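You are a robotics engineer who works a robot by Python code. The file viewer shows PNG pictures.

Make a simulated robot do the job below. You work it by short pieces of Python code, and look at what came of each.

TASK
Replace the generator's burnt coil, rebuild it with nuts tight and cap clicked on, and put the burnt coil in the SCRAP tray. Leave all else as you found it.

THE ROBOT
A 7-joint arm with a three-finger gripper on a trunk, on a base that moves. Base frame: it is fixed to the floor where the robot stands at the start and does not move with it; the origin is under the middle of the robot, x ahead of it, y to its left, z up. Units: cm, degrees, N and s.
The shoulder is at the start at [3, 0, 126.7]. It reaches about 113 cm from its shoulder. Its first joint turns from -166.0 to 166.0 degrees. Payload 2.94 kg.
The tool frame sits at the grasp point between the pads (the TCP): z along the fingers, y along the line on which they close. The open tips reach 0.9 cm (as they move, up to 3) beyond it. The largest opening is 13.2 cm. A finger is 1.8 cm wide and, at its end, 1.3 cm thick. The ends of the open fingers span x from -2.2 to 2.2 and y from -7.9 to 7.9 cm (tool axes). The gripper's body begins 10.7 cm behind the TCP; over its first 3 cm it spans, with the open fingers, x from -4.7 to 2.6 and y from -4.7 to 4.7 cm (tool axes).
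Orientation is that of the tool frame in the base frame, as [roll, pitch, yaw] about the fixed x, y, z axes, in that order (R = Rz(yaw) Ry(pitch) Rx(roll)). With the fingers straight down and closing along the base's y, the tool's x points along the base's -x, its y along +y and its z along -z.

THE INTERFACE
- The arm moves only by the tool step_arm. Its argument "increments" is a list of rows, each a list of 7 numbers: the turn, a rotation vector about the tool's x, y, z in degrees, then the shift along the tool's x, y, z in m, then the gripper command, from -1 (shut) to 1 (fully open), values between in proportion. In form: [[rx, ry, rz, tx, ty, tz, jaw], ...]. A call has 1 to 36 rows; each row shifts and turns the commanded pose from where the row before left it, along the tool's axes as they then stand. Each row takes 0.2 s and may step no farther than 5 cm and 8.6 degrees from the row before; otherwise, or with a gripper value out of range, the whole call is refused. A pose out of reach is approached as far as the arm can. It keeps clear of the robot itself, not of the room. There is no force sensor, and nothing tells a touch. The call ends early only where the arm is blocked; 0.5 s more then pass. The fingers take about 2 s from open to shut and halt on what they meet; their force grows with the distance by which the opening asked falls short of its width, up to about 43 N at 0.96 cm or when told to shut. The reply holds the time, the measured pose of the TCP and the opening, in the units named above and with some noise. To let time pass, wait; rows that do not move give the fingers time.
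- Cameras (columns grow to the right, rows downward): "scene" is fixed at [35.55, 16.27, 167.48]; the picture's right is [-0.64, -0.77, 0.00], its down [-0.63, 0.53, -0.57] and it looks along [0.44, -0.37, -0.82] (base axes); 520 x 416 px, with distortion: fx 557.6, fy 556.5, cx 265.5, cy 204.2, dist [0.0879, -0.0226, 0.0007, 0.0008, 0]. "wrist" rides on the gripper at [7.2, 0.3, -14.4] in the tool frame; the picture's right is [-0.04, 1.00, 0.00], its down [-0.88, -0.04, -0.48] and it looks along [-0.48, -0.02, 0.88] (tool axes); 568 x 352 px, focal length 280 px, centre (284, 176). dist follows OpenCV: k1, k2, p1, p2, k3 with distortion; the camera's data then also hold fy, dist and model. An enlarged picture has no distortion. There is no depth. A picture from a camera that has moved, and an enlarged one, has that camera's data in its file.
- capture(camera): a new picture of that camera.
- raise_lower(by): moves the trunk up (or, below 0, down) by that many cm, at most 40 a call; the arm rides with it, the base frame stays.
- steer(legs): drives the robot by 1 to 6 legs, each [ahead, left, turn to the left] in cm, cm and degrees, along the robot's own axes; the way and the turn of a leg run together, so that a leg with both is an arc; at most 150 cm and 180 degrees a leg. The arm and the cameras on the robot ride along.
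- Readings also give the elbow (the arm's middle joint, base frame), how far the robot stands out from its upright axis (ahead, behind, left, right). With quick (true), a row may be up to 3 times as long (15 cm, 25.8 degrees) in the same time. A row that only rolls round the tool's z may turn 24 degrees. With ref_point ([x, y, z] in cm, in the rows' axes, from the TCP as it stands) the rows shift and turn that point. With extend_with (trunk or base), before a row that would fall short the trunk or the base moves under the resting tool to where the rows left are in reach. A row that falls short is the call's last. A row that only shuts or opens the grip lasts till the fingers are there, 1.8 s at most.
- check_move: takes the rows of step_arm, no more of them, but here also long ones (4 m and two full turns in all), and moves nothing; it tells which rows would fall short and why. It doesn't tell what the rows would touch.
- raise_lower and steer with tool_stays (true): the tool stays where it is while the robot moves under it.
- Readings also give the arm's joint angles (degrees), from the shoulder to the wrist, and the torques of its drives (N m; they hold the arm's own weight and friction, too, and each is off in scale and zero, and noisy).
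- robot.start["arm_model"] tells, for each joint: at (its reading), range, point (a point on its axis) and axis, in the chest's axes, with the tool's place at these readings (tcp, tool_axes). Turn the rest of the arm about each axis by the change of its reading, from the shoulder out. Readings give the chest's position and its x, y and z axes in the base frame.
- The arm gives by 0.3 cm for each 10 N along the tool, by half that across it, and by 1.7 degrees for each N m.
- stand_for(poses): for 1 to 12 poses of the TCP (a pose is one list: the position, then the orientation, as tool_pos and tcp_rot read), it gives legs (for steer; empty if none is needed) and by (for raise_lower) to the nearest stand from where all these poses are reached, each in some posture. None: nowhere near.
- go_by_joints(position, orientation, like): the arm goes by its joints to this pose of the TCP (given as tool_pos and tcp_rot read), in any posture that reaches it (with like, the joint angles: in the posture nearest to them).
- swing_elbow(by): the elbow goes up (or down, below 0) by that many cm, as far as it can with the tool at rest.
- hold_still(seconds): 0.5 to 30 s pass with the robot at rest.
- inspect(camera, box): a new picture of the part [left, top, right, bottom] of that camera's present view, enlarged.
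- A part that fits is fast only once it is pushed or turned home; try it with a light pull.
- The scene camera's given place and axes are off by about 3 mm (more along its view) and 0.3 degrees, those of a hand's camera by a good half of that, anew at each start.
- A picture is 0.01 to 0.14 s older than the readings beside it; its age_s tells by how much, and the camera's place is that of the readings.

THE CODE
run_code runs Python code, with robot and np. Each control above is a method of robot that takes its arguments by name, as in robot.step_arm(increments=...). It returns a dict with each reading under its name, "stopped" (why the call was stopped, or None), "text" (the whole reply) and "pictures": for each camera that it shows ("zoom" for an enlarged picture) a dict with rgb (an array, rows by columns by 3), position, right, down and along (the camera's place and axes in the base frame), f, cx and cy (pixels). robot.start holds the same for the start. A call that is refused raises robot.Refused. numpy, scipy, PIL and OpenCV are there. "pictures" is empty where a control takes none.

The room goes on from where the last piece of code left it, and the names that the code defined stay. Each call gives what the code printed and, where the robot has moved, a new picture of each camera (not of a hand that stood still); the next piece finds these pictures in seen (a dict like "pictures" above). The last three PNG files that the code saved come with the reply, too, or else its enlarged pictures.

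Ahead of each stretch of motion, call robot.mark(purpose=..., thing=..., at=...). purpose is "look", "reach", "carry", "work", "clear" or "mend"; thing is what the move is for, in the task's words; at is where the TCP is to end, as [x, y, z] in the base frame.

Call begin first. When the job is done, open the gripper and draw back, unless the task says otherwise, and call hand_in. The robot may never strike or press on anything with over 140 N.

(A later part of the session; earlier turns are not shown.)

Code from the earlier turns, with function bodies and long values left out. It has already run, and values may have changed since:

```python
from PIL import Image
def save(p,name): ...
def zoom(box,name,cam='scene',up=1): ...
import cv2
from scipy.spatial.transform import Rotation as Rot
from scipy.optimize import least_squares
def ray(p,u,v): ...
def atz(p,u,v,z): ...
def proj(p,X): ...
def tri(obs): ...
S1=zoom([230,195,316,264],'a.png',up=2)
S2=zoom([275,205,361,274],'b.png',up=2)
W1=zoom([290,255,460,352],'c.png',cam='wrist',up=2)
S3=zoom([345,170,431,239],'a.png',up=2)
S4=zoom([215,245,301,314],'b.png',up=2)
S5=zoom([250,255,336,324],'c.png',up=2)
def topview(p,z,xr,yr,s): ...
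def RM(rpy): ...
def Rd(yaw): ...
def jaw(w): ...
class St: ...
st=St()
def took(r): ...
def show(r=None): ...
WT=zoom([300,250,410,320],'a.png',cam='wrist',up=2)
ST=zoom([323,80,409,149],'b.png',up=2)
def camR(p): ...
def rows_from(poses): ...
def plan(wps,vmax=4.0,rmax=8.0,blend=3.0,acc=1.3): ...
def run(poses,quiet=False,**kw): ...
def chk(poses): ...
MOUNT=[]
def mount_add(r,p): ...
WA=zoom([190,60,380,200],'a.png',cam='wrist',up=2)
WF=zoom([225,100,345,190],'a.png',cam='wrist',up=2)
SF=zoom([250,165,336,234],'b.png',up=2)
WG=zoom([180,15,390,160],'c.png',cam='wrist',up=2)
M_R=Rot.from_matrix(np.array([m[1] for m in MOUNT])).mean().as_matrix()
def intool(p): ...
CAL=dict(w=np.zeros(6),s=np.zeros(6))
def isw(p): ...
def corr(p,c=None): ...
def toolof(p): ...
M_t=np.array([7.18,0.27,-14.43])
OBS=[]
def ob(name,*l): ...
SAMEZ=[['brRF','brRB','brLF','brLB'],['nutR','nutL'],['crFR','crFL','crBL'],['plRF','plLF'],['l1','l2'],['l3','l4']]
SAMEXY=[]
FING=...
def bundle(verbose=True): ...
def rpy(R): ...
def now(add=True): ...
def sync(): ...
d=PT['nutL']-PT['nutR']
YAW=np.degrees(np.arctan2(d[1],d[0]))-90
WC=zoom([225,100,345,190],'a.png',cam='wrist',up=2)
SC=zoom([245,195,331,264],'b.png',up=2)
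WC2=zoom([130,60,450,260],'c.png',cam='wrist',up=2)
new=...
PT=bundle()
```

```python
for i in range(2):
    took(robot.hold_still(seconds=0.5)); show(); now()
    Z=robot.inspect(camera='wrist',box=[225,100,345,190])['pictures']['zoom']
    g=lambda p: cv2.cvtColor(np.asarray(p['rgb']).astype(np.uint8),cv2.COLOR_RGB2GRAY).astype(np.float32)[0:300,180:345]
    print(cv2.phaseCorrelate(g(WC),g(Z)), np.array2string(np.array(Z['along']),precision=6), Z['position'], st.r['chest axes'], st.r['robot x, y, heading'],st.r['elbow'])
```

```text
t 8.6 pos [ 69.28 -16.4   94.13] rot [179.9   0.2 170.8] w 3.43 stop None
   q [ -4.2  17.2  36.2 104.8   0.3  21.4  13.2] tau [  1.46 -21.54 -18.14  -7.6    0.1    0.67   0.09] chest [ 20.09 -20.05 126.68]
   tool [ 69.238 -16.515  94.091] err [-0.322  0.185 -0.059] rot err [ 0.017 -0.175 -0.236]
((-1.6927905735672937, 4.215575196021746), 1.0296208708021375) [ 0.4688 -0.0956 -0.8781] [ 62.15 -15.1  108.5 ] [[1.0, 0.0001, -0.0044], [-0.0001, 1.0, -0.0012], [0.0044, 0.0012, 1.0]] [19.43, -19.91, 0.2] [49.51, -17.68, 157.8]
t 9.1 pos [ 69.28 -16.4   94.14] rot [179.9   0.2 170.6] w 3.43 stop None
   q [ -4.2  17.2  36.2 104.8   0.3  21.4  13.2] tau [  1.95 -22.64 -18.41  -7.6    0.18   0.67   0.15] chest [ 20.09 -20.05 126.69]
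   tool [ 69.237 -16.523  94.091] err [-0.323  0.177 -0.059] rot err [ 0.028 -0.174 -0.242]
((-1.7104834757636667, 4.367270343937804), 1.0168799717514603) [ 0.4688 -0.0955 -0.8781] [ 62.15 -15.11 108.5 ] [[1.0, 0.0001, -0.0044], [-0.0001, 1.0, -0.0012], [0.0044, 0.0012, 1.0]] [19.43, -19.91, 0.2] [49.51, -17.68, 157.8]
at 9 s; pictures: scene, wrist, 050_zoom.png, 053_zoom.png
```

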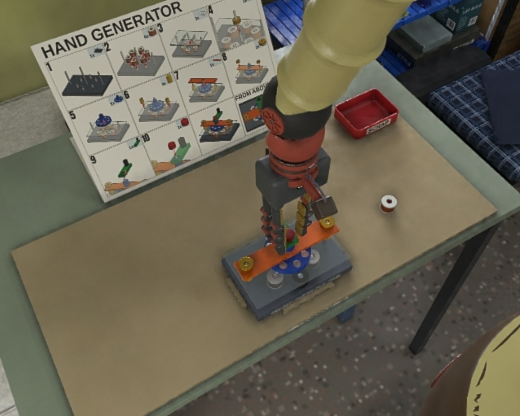

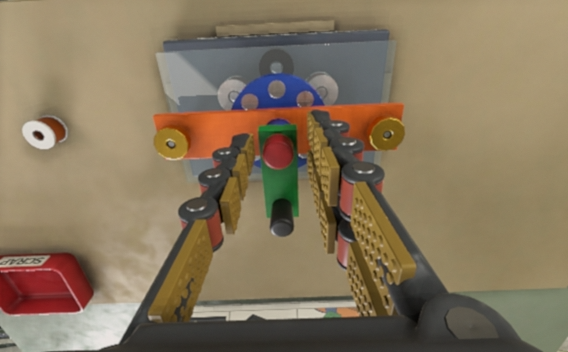

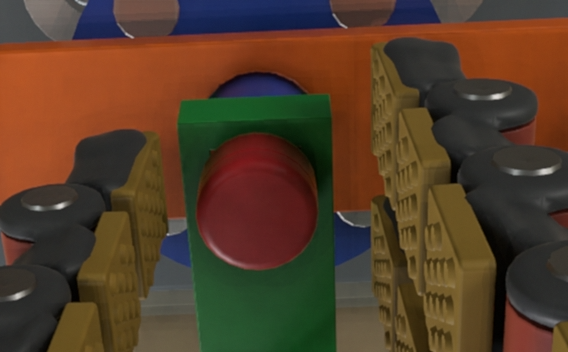

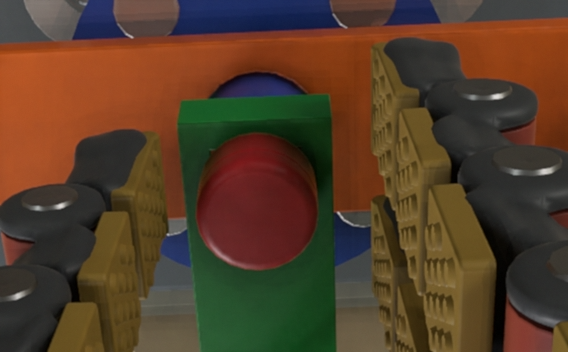

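```python
VIEW={}
def key(p): return tuple(np.round(p['position'],2))
def corr(p,c=None,V=None):
    c=(c or CAL)['w' if isw(p) else 's']; R=camR(p); U,_,Vt=np.linalg.svd(R); R=U@Vt; pos=np.array(p['position'],float)
    if isw(p):
        v=(VIEW if V is None else V).get(key(p))
        if v is not None:
            pt=pos-R@M_R.T@M_t; dR=Rot.from_rotvec(v[3:],degrees=True).as_matrix(); pos=pt+v[:3]+dR@(pos-pt); R=dR@R
    q={k:p[k] for k in ('f','cx','cy')}; q['rgb']=p.get('rgb'); q['position']=pos+R@c[:3]
    q['right'],q['down'],q['along']=(R@Rot.from_rotvec(c[3:],degrees=True).as_matrix()).T; return q
def toolv(p,V=None):
    pt,Rt=toolof(p); v=(VIEW if V is None else V).get(key(p))
    if v is None: return pt,Rt
    return pt+v[:3],Rot.from_rotvec(v[3:],degrees=True).as_matrix()@Rt
def intool(p):
    q={k:p[k] for k in ('f','cx','cy')}; q['rgb']=p.get('rgb'); c=CAL['w']; q['position']=M_t+M_R@c[:3]
    q['right'],q['down'],q['along']=(M_R@Rot.from_rotvec(c[3:],degrees=True).as_matrix()).T; return q
def bundle(verbose=True):
    names=sorted({o[0] for o in OBS}); X0=[PT[n] if n in PT else tri([(corr(o[1]),o[2],o[3]) for o in OBS if o[0]==n])[0] for n in names]
    nf=len(FING); ks=sorted({key(o[1]) for o in OBS if isw(o[1])}); nv=len(ks); i0=12+2*nf; i1=i0+6*nv
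    def res(x,det=False):
        c=dict(w=x[:6],s=x[6:12]); F=x[12:i0].reshape(-1,2); Vv=x[i0:i1].reshape(-1,6); V=dict(zip(ks,Vv)); P=dict(zip(names,x[i1:].reshape(-1,3)))
        r=[x[:3]/.2,x[3:6]/.2,x[6:9]/.35,x[9:12]/.3,Vv[:,:3].ravel()/.1,Vv[:,3:].ravel()/.12]; d=[]
        cache={}
        def cp(p):
            if id(p) not in cache:
                q=corr(p,c,V); cache[id(p)]=(q['position'],camR(q),p['f'],np.array([p['cx'],p['cy']]))
            return cache[id(p)]
        def err(p,X,u,v):
            o,R,f,cc=cp(p); a=(X-o)@R; return (a[:2]/a[2]*f+cc-[u,v])*a[2]/f
        for n,p,u,v in OBS:
            e=err(p,P[n],u,v); r.append(e/.025); d.append((n,e))
        for g in SAMEZ:
            z=np.array([P[n][2] for n in g]); r.append((z-z.mean())/.015)
        for g in SAMEXY:
            z=np.array([P[n][:2] for n in g]); r.append((z-z.mean(0)).ravel()/.015)
        for (p,l,w,zt,ls),f in zip(FING,F):
            pt,Rt=toolv(p,V); r.append([f[0]/.06,f[1]/.06])
            for pp,u,v,x_,s in [(p,*a) for a in l]+ls:
                e=err(pp,pt+Rt@[x_,s*(w/2+.03+f[0]),zt+f[1]],u/2,v/2); r.append(e/.04); d.append(('fing',e))
        return (c,P,F,d,V) if det else np.concatenate(r)
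    s=least_squares(res,np.concatenate([CAL['w'],CAL['s'],np.zeros(2*nf),np.ravel([VIEW.get(k,np.zeros(6)) for k in ks]),np.ravel(X0)]),loss='soft_l1',f_scale=2,max_nfev=30)
    c,P,F,d,V=res(s.x,True); CAL.update(c); VIEW.update(V)
    if verbose:
        print(c,F.ravel(),'cost',s.cost); print('big',[(n,e) for n,e in d if np.abs(e).max()>.04])
        for k in ks: print('  view',np.array(k),V[k])
    return P
PT=bundle()
for n in ['cap','nutL','nutR','crFR','crFL','crBL','crFLlow','brLF','plLF','spare']: print(n,PT[n])
pt,Rt=toolv(WC); print('tool then',pt,rpy(Rt),'cap in tool',Rt.T@(PT['cap']-pt),'crank',Rt.T@(PT['crFL']-pt))
```

```text
{'w': array([ 0.159, -0.021,  0.199, -0.146,  0.254,  0.101]), 's': array([-0.312,  0.151, -0.209,  0.148,  0.051,  0.041])} [ 0.013  0.004  0.022 -0.017] cost 22.52832287646078
big [('brLF', array([-0.051, -0.019])), ('knob', array([0.002, 0.047]))]
  view [ 21.76 -43.74 118.65] [ 0.027  0.014  0.05   0.077 -0.052 -0.028]
  view [ 41.31 -63.82 118.66] [ 0.035 -0.015  0.029  0.027 -0.056 -0.051]
  view [ 62.3  -15.27 108.6 ] [-0.043  0.026 -0.079 -0.057  0.024  0.042]
  view [ 62.32 -15.54 114.59] [-0.019 -0.057 -0.01   0.036  0.038  0.02 ]
cap [ 69.568 -16.793  92.004]
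nutL [70.773 -9.033 89.296]
nutR [ 68.263 -24.522  89.298]
crFR [ 68.152 -17.871  90.763]
crFL [ 68.578 -15.318  90.763]
crBL [ 75.943 -16.513  90.165]
crFLlow [ 68.498 -15.306  89.786]
brLF [69.31  -7.394 87.935]
plLF [65.249 -6.739 84.857]
spare [ 66.716 -39.563  83.18 ]
tool then [ 69.362 -16.648  94.119] [179.933   0.218 170.746] cap in tool [-0.219 -0.112  2.116] crank [1.    1.183 3.354]
at 9 s; pictures: none, as the robot has not moved
```

```python
def nudge(d,rot=None,n=2,w=None):
    """shift d in tool axes, in n rows"""
    d=np.array(d,float); out=[]
    for i in range(1,n+1):
        R=st.cR if rot is None else st.cR@Rot.from_rotvec(np.array(rot)*i/n,degrees=True).as_matrix()
        out.append((st.cp+st.cR@d*i/n,R,st.cw if w is None else w))
    return out
def grip(w,after=None):
    p,R=(after[-1][:2] if after else (st.cp,st.cR)); return (after or [])+[(p.copy(),R.copy(),w)]
run(grip(0.6,nudge([-0.28,-0.19,0.15]))); now()
WD=zoom([225,100,345,190],'a.png',cam='wrist',up=2)
SD=zoom([245,195,331,264],'b.png',up=2)
```

```text
t 10.9 pos [ 69.69 -16.82  93.9 ] rot [-179.9    0.1  170.8] w 1.85 stop None
   q [ -4.   17.8  36.1 104.2  -0.2  21.7  13.4] tau [  0.65 -22.47 -18.4   -8.28   0.28   0.68   0.21] chest [ 20.1  -20.08 126.68]
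   meas-cmd [-0.117  0.111 -0.1  ] [-0.115 -0.083 -0.2  ]
   tool [ 69.567 -16.786  93.951] err [-0.24   0.146 -0.049] rot err [-0.168 -0.055 -0.27 ]
at 11 s; pictures: scene, wrist, a.png, b.png
```

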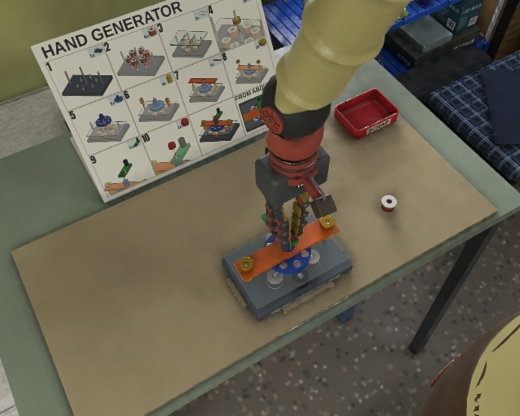

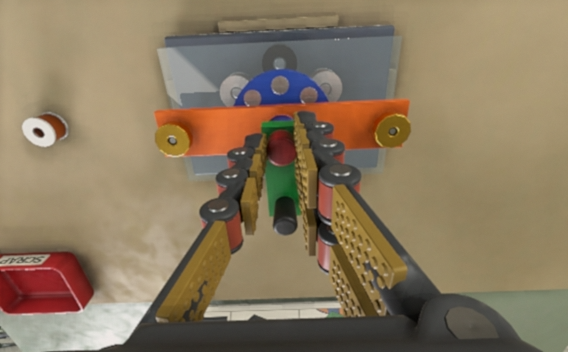

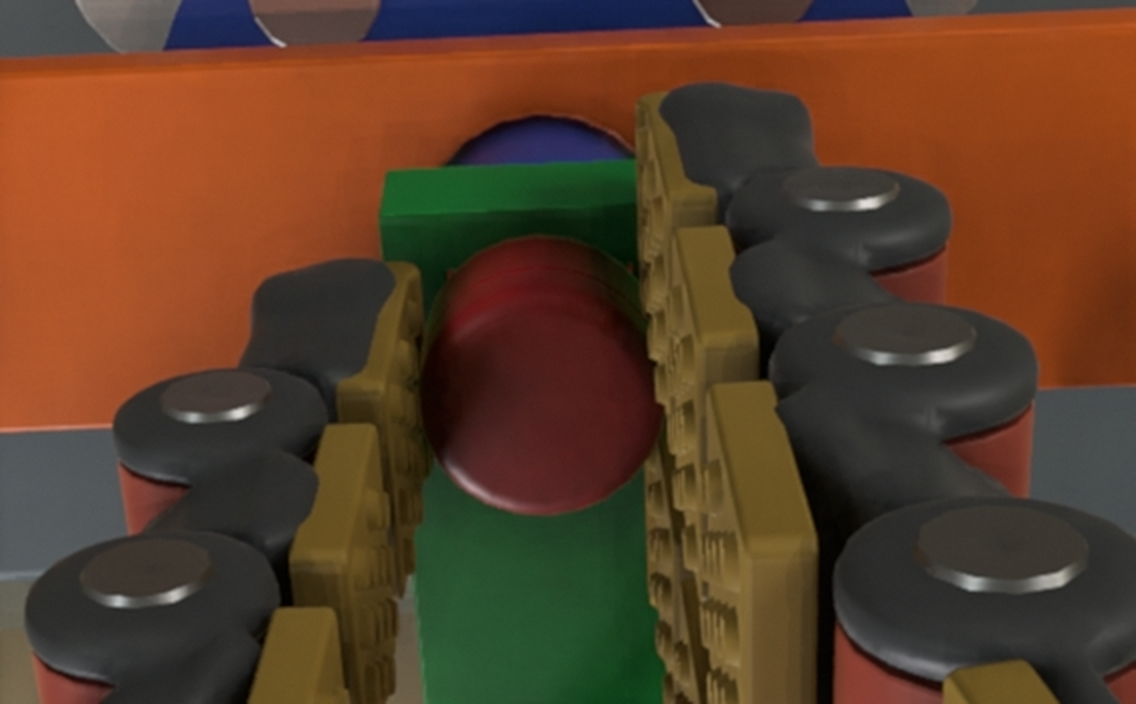

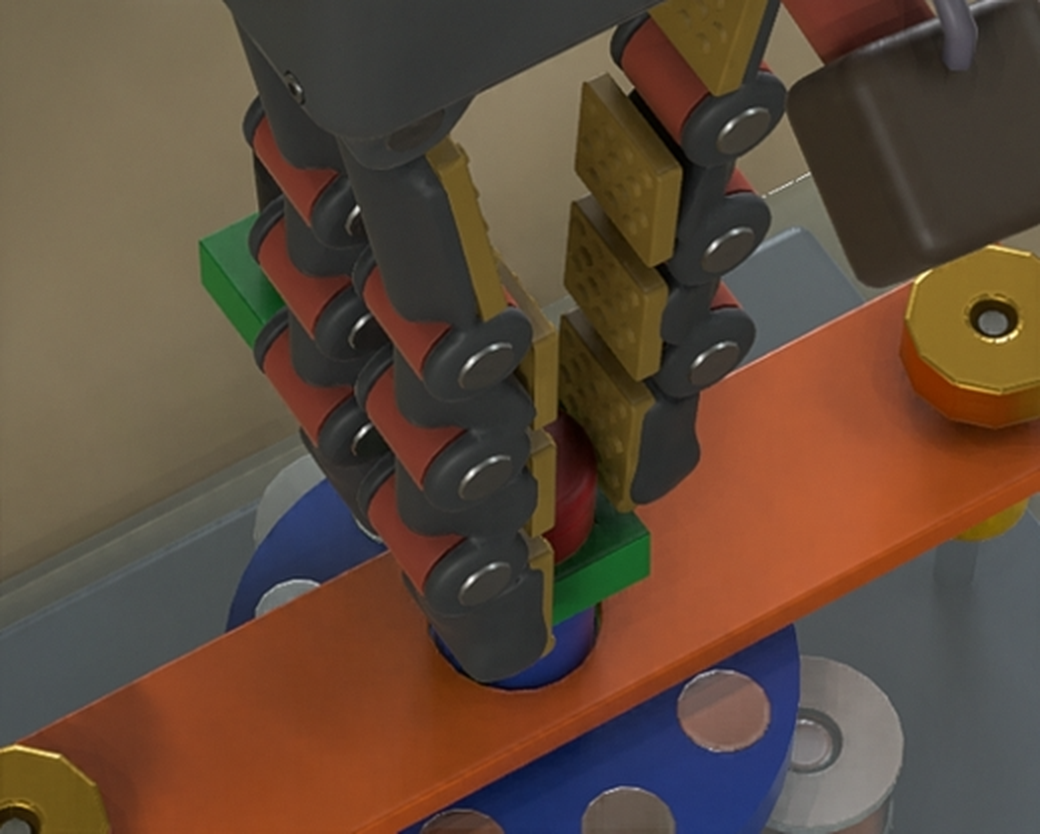

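```python
HIST=[]
def now(add=True,free=True):
    p=robot.capture(camera='wrist')['pictures']['wrist']
    if add: mount_add(st.r,p)
    st.tp,st.tR=toolof(p); st.pic=p
    HIST.append(dict(cp=st.cp.copy(),cR=st.cR.copy(),tp=st.tp,tR=st.tR,p=st.p,R=st.R,free=free,q=st.r['joint angles'],tau=st.r['joint torques']))
    print('   tool',st.tp,'err',st.tp-st.cp,'rot err',Rot.from_matrix(st.tR@st.cR.T).as_rotvec(degrees=True))
    return st.tp,st.tR
REC={}
REC['cap_on']=(st.cp.copy(),st.cR.copy())
robot.mark(purpose='work',thing='cap',at=[69.6,-16.8,96.5])
run(plan([dict(p=st.cp+[0,0,1.2],v=0.35),dict(p=st.cp+[0,0,2.6],v=0.8)])); now()
WE=zoom([225,80,345,190],'a.png',cam='wrist',up=2)
SE=zoom([245,195,331,264],'b.png',up=2)
```

```text
t 12.5 pos [ 69.46 -16.7   96.56] rot [180.    0.1 170.8] w 1.85 stop None
   q [ -3.9  15.1  34.8 105.5   0.1  24.3  13. ] tau [  2.08 -22.26 -19.12  -7.94   0.32   0.77   0.17] chest [ 20.06 -20.05 126.69]
   meas-cmd [-0.347  0.231 -0.04 ] [-0.016 -0.099 -0.2  ]
   tool [ 69.723 -16.743  96.611] err [-0.084  0.188  0.011] rot err [-0.029 -0.081 -0.294]
at 13 s; pictures: scene, wrist, a.png, b.png
```

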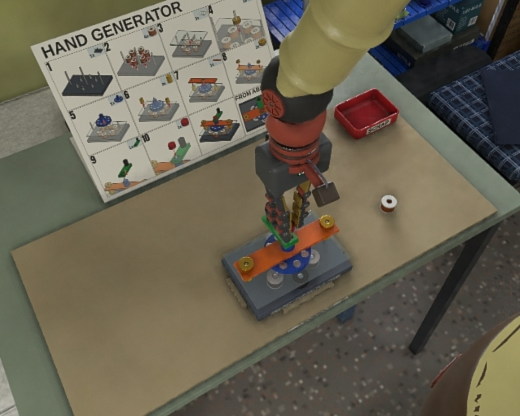

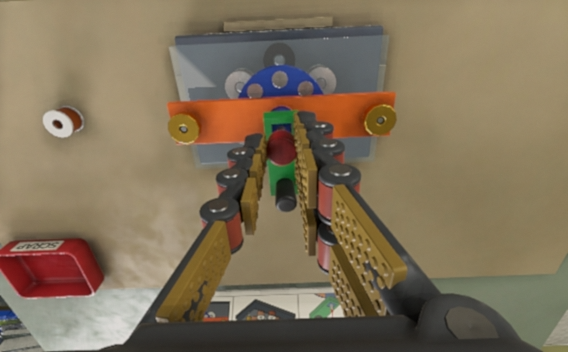

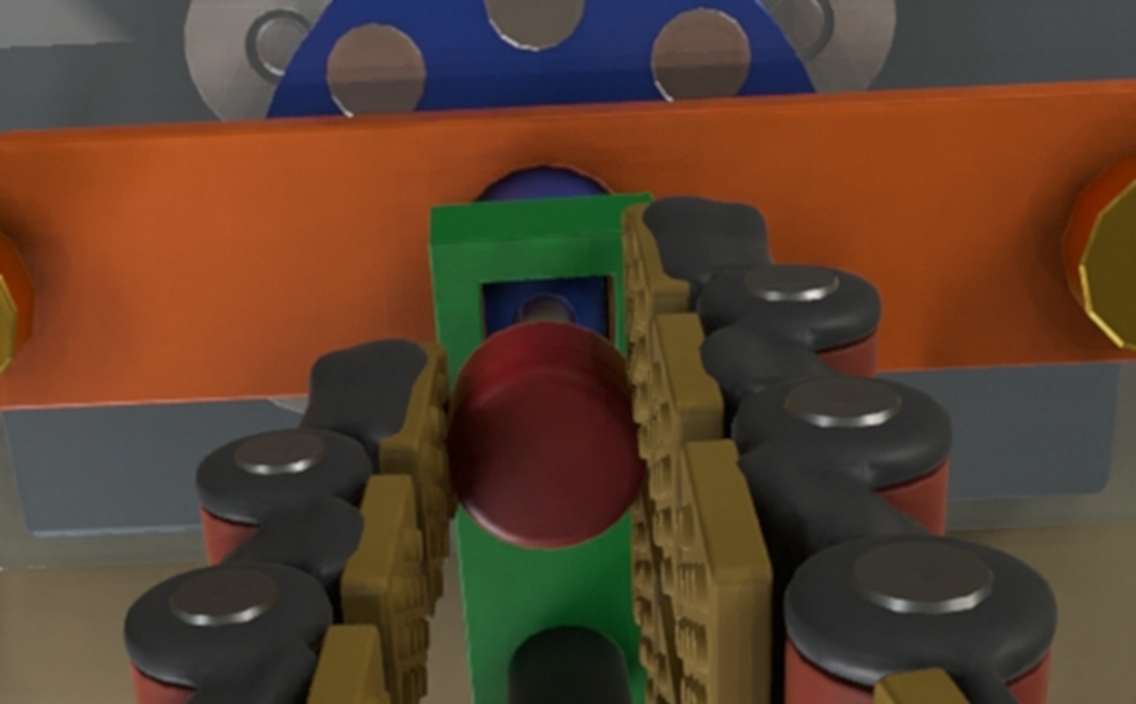

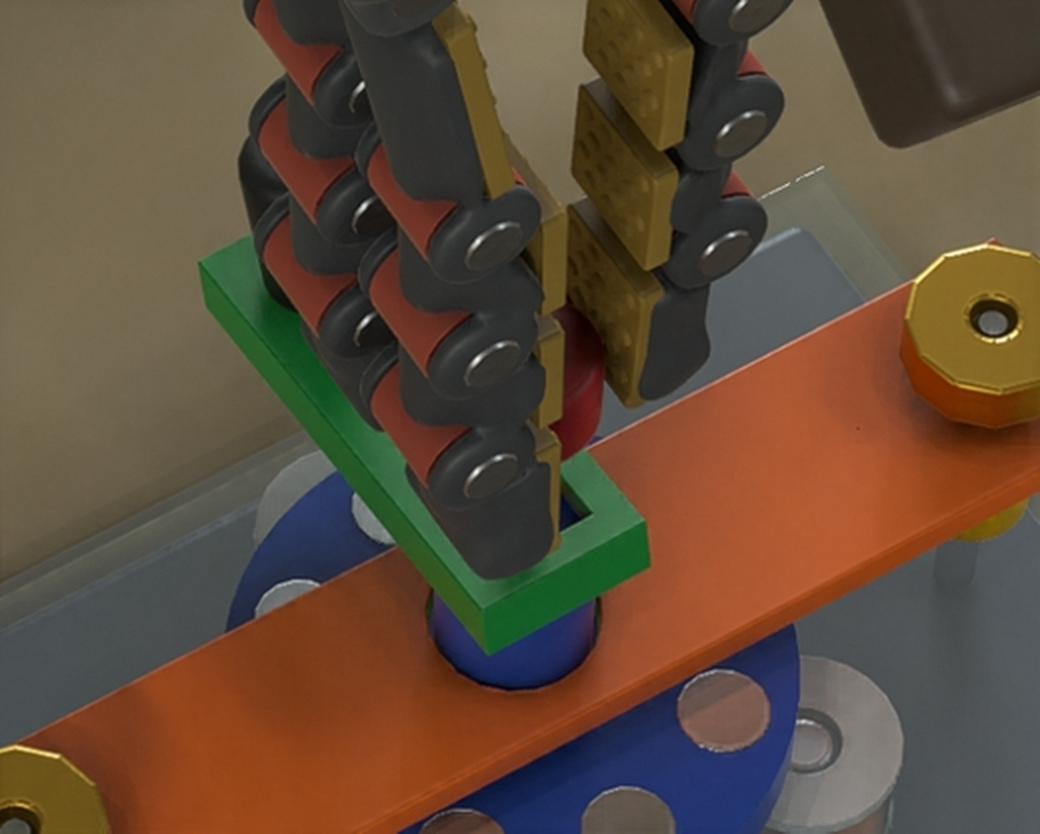

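```python
def T(*l): return tri([(corr(p),u/2,v/2) for p,u,v in l])
print('rail L bottom',T((S5,417,713),(WG,790,22)),'rail R bottom',T((S5,1016,380),(WG,321,41)))
print('rail R top',T((S5,1017,356),(W1,856,128)), 'spare bottom',T((S3,517,448),(W1,158,272)))
C0=(PT['nutL']+PT['nutR'])/2; d=PT['nutL']-PT['nutR']; YAW=np.degrees(np.arctan2(d[1],d[0]))-90
A_=np.array([np.cos(np.radians(YAW)),np.sin(np.radians(YAW)),0]); B_=np.array([-A_[1],A_[0],0])
def G(a,b,z): return np.array([C0[0],C0[1],0])+A_*a+B_*b+[0,0,z]
def Ginv(X): return np.array([(X-C0)@A_,(X-C0)@B_,X[2]])
print(C0,YAW,np.linalg.norm(d))
def circ(c,r,n=72,R=np.eye(3)):
    t=np.linspace(0,2*np.pi,n,endpoint=False); return np.array(c)+(np.stack([np.cos(t),np.sin(t),0*t],1)*r)@R.T
def overlay(q,curves,name,up=2,crop=None):
    im=cv2.resize(np.asarray(q['rgb']).astype(np.uint8),None,fx=up,fy=up,interpolation=cv2.INTER_CUBIC)
    cols=[(255,255,0),(0,255,255),(255,0,255),(0,255,0),(255,128,0),(255,255,255)]
    for i,c in enumerate(curves):
        for u,v in proj(q,np.atleast_2d(c))*up:
            if abs(u)<1e4 and abs(v)<1e4: cv2.circle(im,(int(round((u-.5)*16)),int(round((v-.5)*16))),16,cols[i%6],-1,cv2.LINE_AA,4)
    if crop: im=im[crop[1]:crop[3],crop[0]:crop[2]]
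    Image.fromarray(im).save(name)
sp=PT['spare']
overlay(corr(S3),[circ(sp,1.35),circ(sp-[0,0,2.0],1.35),circ(sp,.5)],'a.png',up=4,crop=[700,500,1400,1150])
overlay(corr(W1),[circ(sp,1.35),circ(sp-[0,0,2.0],1.35)],'b.png',up=4,crop=[100,350,600,800])
overlay(corr(S1),[circ(PT['cap']-[0,0,.2],.95),circ(PT['cap']-[0,0,1.3],.95)],'c.png',up=4,crop=[1100,700,1750,1400])
```

```text
rail L bottom (array([ 63.005, -10.618,  81.021]), [0.012, 0.012]) rail R bottom (array([ 61.407, -20.615,  80.726]), [0.022, 0.022])
rail R top (array([ 61.495, -20.543,  81.684]), [0.116, 0.116]) spare bottom (array([ 66.678, -39.542,  81.394]), [0.03, 0.03])
[ 69.518 -16.777  89.297] -9.207133270715147 15.690859461039254
at 13 s; pictures: a.png, b.png, c.png
```

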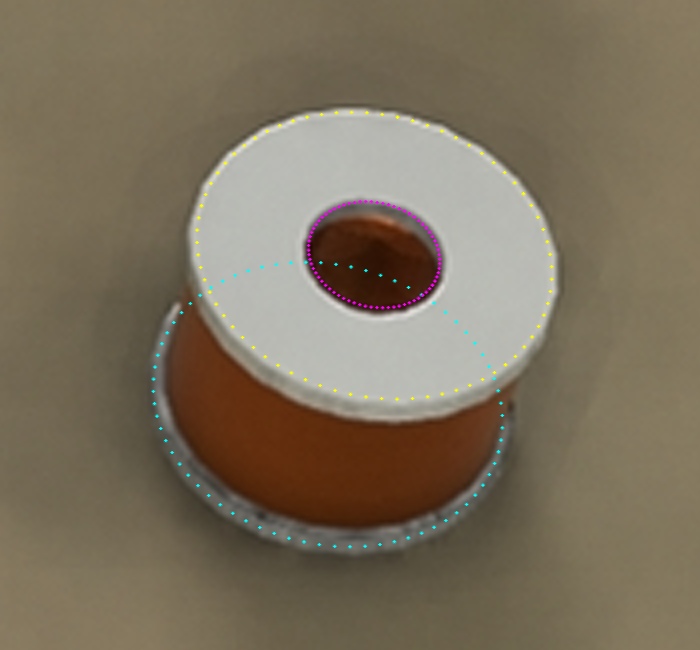

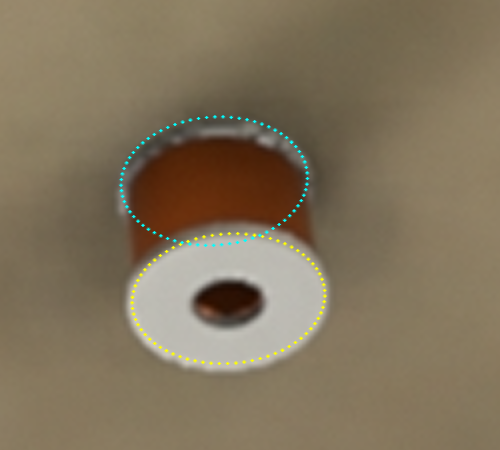

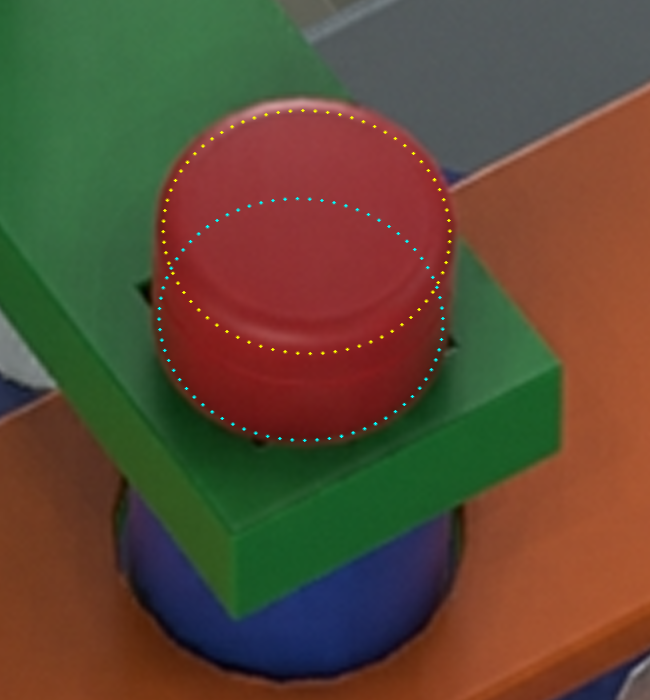

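```python
def rebase(dp,drot):
    dR=Rot.from_rotvec(drot,degrees=True).as_matrix(); c=st.cp.copy()
    f=lambda p,R:(c+dp+dR@(p-c),dR@R)
    for k in REC: REC[k]=f(*REC[k])
    for h in HIST: h['cp'],h['cR']=f(h['cp'],h['cR'])
    st.cp,st.cR=f(st.cp,st.cR)
rebase(np.array([-0.22,0.17,-0.03]),[0,-0.12,-0.24]); print(REC['cap_on'][0],rpy(REC['cap_on'][1]))
MAT=81.15; YB=180+YAW
tgt=G(-5,15.5,MAT+3.25)
robot.mark(purpose='carry',thing='cap',at=list(tgt))
pl=plan([dict(p=G(-5,15.5,96),R=Rd(YB),b=5),dict(p=tgt+[0,0,1.2],v=3),dict(p=tgt,v=0.6)]); chk(pl)
run(pl); now()
Wa=zoom([225,100,345,190],'a.png',cam='wrist',up=2)
def sbox(X,h=43):
    u,v=proj(robot.start['pictures']['scene'],X); u=float(np.clip(u,h,520-h)); v=float(np.clip(v,h*.8,416-h*.8)); return [u-h,v-h*.8,u+h,v+h*.8]
Sa=zoom(sbox(tgt-[0,0,2]),'b.png',up=2)
```

```text
[ 69.592 -16.761  93.97 ] [179.981   0.118 170.76 ]
12 every row is in reach
t 15.4 pos [66.82 -0.37 84.48] rot [179.7   0.  171.2] w 1.85 stop None
   q [-23.7  28.9  39.8  96.3   1.2  14.6  31.4] tau [  2.27 -24.96 -17.8   -6.27   0.22   0.6    0.19] chest [ 20.03 -19.6  126.51]
   meas-cmd [-0.243  0.307  0.08 ] [ 0.296 -0.047  0.407]
   tool [66.767 -0.343 84.41 ] err [-0.295  0.334  0.01 ] rot err [0.279 0.027 0.426]
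at 15 s; pictures: scene, wrist, a.png, b.png
```

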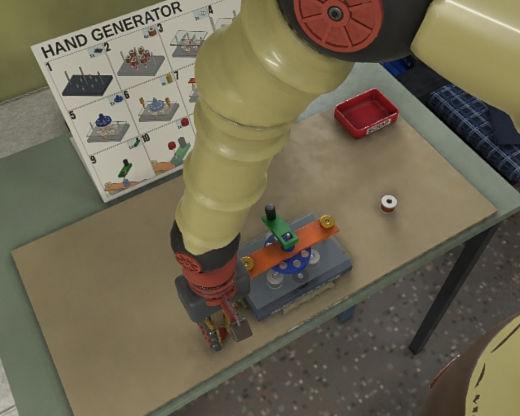

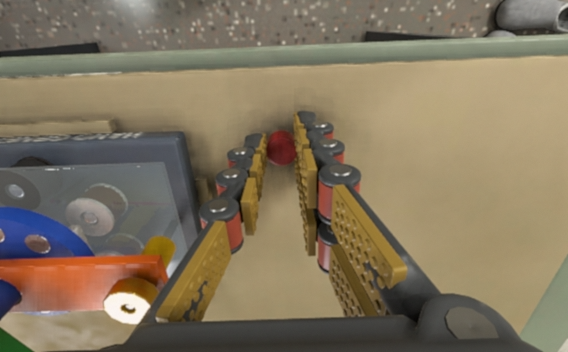

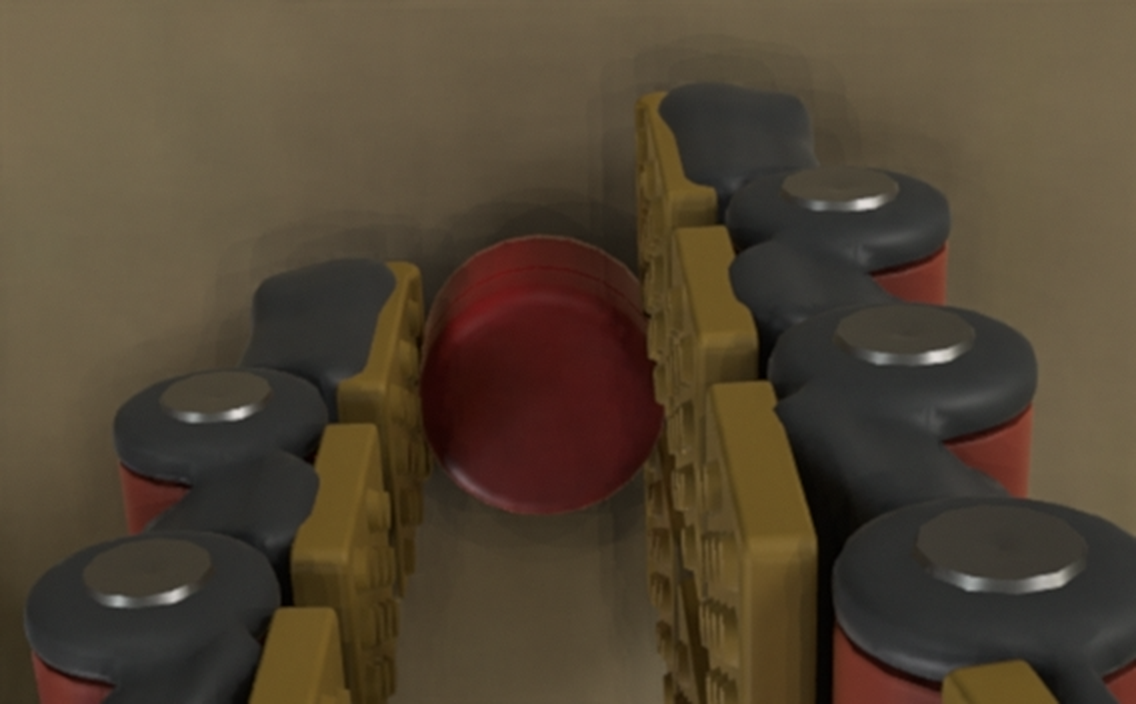

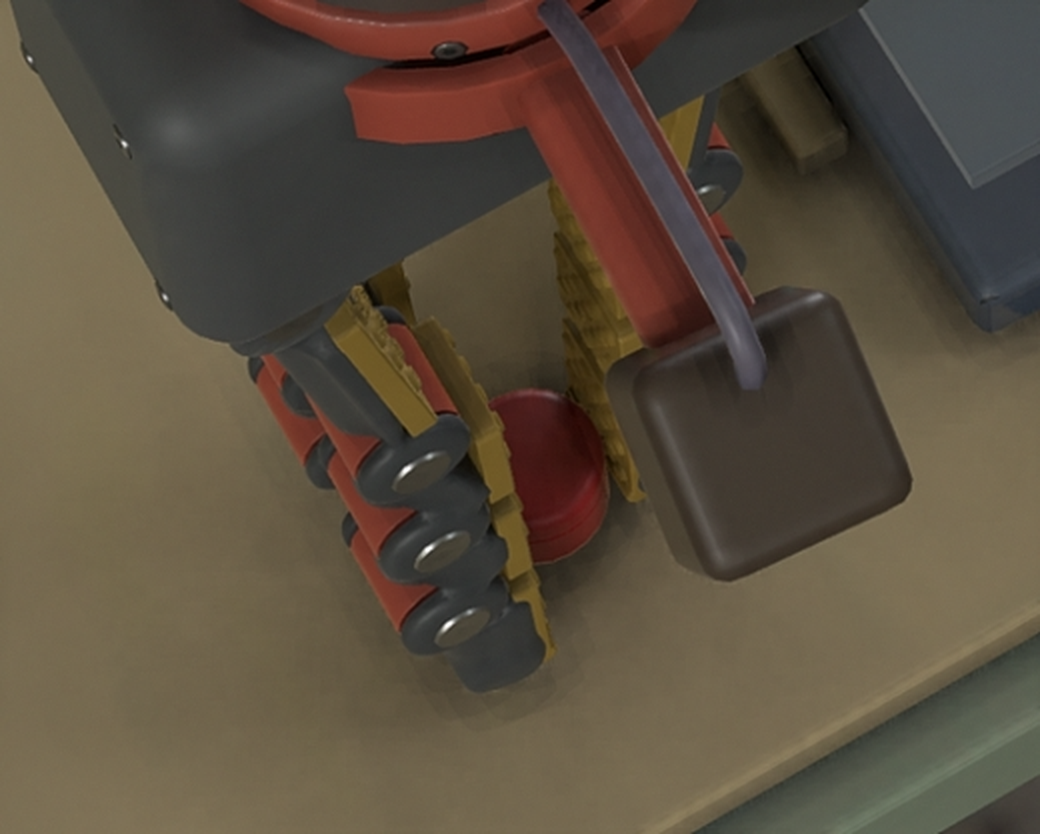

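```python
Wside=zoom([0,120,215,345],'a.png',cam='wrist',up=3)
Wside2=zoom([90,220,200,335],'b.png',cam='wrist',up=2)
S6=zoom([230,195,316,264],'c.png',up=2)
REC['cap_off']=(st.cp.copy(),st.cR.copy())
robot.mark(purpose='clear',thing='cap',at=list(st.cp))
run(grip(3.4)); now()
Wb=robot.inspect(camera='wrist',box=[225,100,345,190])['pictures']['zoom']
def gray(p): return cv2.cvtColor(np.asarray(p['rgb']).astype(np.uint8),cv2.COLOR_RGB2GRAY).astype(np.float32)
def redbox(p):
    a=np.asarray(p['rgb']).astype(float); m=((a[...,0]>1.9*a[...,1])&(a[...,0]>35)).astype(np.uint8); m[:,:195]=0; m[:,345:]=0
    ys,xs=np.nonzero(m); return xs.min(),xs.max(),ys.min(),ys.max()
print(redbox(Wa),redbox(Wb))
```

```text
t 16.4 pos [66.89 -0.36 84.34] rot [179.8  -0.1 171.2] w 3.37 stop None
   q [-23.7  29.   39.8  96.2   1.   14.6  31.5] tau [  1.6  -24.68 -17.87  -6.18   0.15   0.77   0.17] chest [ 20.03 -19.61 126.5 ]
   meas-cmd [-0.173  0.317 -0.06 ] [0.213 0.067 0.407]
   tool [66.794 -0.345 84.354] err [-0.269  0.332 -0.046] rot err [0.234 0.081 0.42 ]
(np.int64(210), np.int64(331), np.int64(119), np.int64(256)) (np.int64(215), np.int64(335), np.int64(107), np.int64(242))
at 16 s; pictures: scene, wrist, a.png, b.png, c.png
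```

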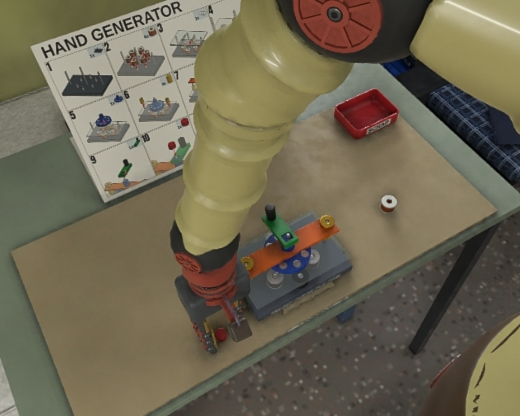

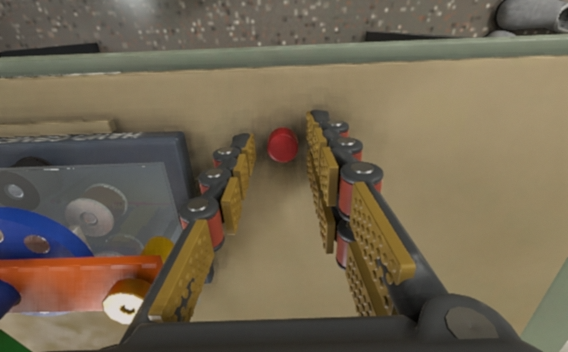

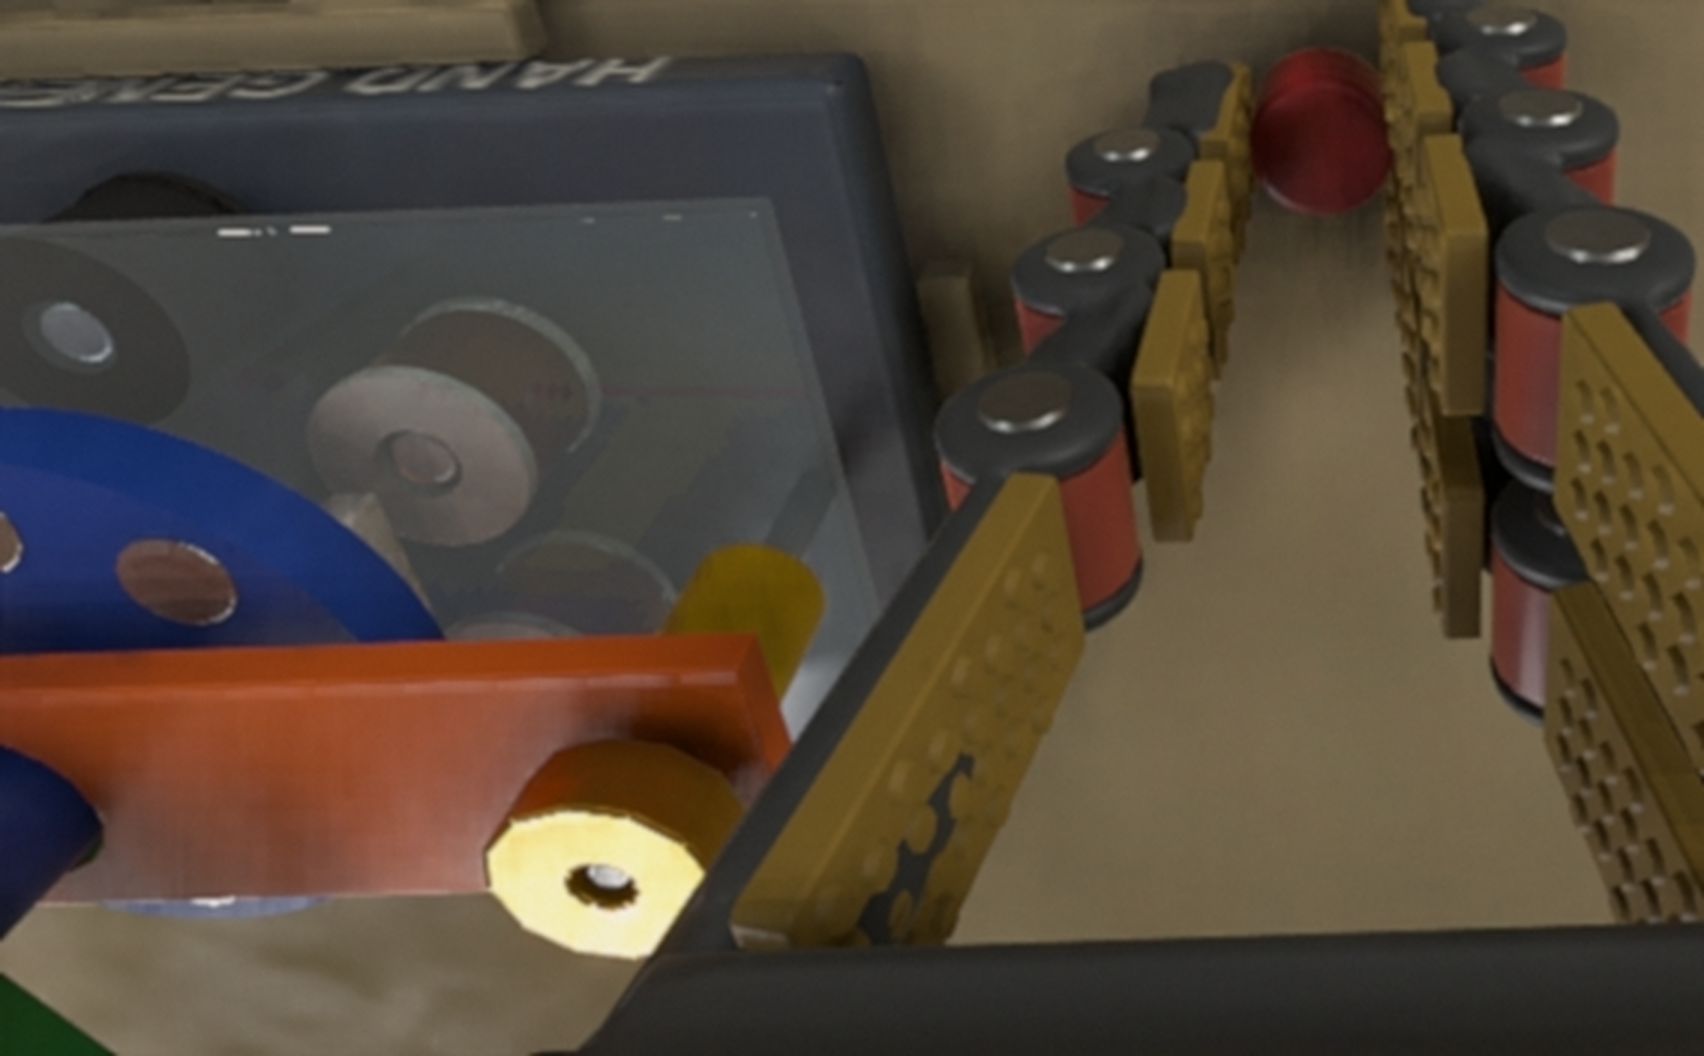

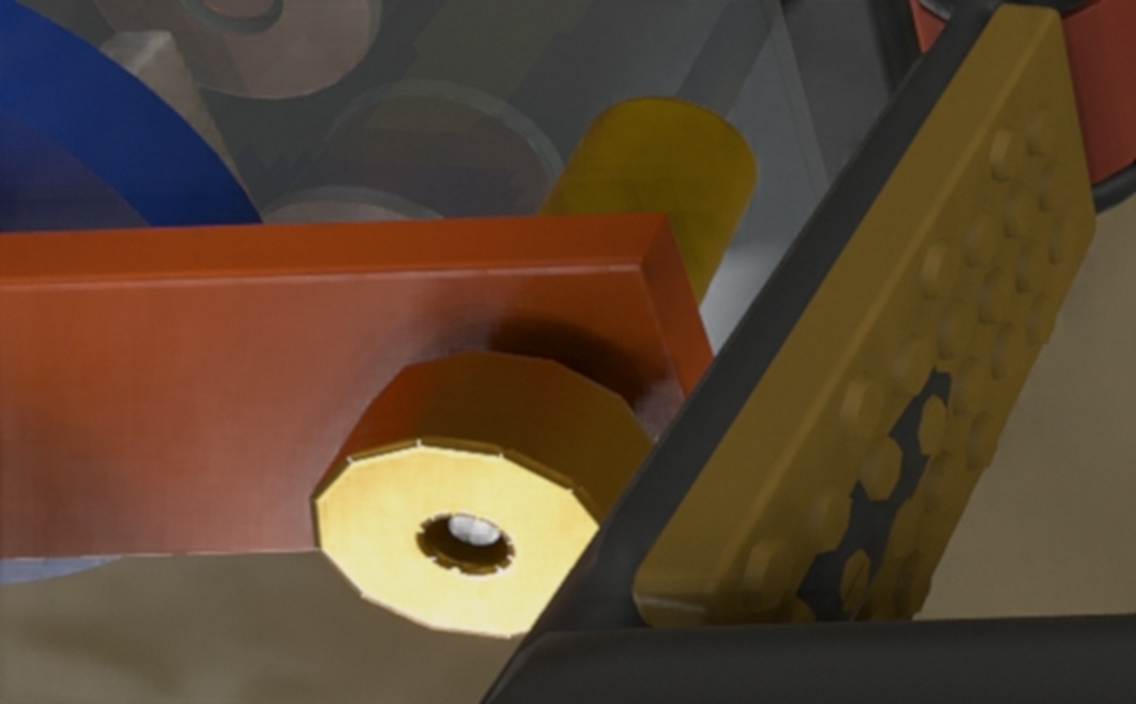

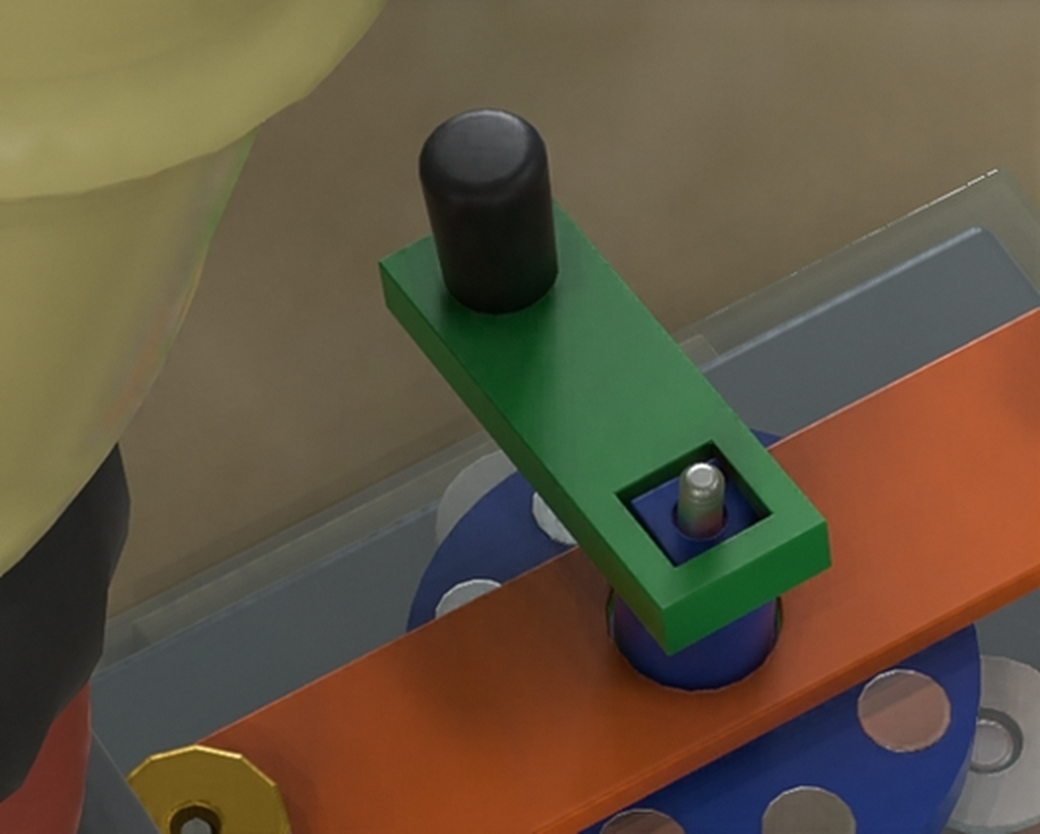

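```python
ob('nutL',(Wside2,465,543)); ob('brLF',(Wside2,640,268)); ob('brLFlow',(Wside2,667,213),(S4,357,442))
ob('plLF',(Wside,767*2/3,208*2/3)); ob('pegF',(Wside,77*2/3,333*2/3),(S5,607,254),(WG,560,207),(WC2,521,22))
ob('pegFL',(Wside,422*2/3,455*2/3),(S5,303,258)); ob('railL',(Wside,548*2/3,52*2/3)) if False else None
ob('magL',(Wside,177*2/3,582*2/3),(S5,401,127),(WA,674,116)); ob('mag',(S5,568,105))
SAMEXY.append(['brLF','brLFlow']); SAMEZ.append(['pegF','pegFL']); SAMEZ.append(['mag','magL'])
PT=bundle()
for n in ['cap','nutL','nutR','crFR','crFL','brLF','brLFlow','plLF','pegF','pegFL','mag','spare']: print(n,PT[n])
print(toolv(Wside)[0])
Wb=zoom([225,80,345,170],'a.png',cam='wrist',up=2)
Sb=zoom(sbox(tgt-[0,0,2]),'b.png',up=2)
Wside3=zoom([90,100,215,190],'c.png',cam='wrist',up=2)
```

```text
{'w': array([ 0.156, -0.033,  0.229, -0.171,  0.272,  0.06 ]), 's': array([-0.329,  0.075, -0.226,  0.09 ,  0.053,  0.021])} [ 0.01   0.002  0.02  -0.015] cost 38.84501583295146
big [('brRF', array([0.007, 0.051])), ('knob', array([0.002, 0.047])), ('plLF', array([-0.084,  0.035]))]
  view [ 21.76 -43.74 118.65] [ 0.02   0.012  0.054  0.072 -0.066 -0.012]
  view [ 41.31 -63.82 118.66] [ 0.028 -0.012  0.023  0.031 -0.047 -0.05 ]
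  view [59.72  0.95 98.85] [ 0.044 -0.056 -0.051 -0.044  0.048  0.051]
  view [ 62.3  -15.27 108.6 ] [-0.06   0.056 -0.054 -0.038 -0.019  0.019]
  view [ 62.32 -15.54 114.59] [-0.038 -0.029  0.016  0.056  0.032  0.001]
cap [ 69.553 -16.762  92.03 ]
nutL [70.754 -9.011 89.321]
nutR [ 68.253 -24.482  89.322]
crFR [ 68.14  -17.84   90.786]
crFL [ 68.564 -15.29   90.786]
brLF [69.283 -7.389 87.982]
brLFlow [69.271 -7.392 87.384]
plLF [65.244 -6.689 84.815]
pegF [ 65.348 -16.082  84.296]
pegFL [ 68.005 -12.825  84.296]
mag [ 66.568 -16.277  86.637]
spare [ 66.7   -39.528  83.2  ]
[66.811 -0.399 84.359]
at 16 s; pictures: a.png, b.png, c.png
```

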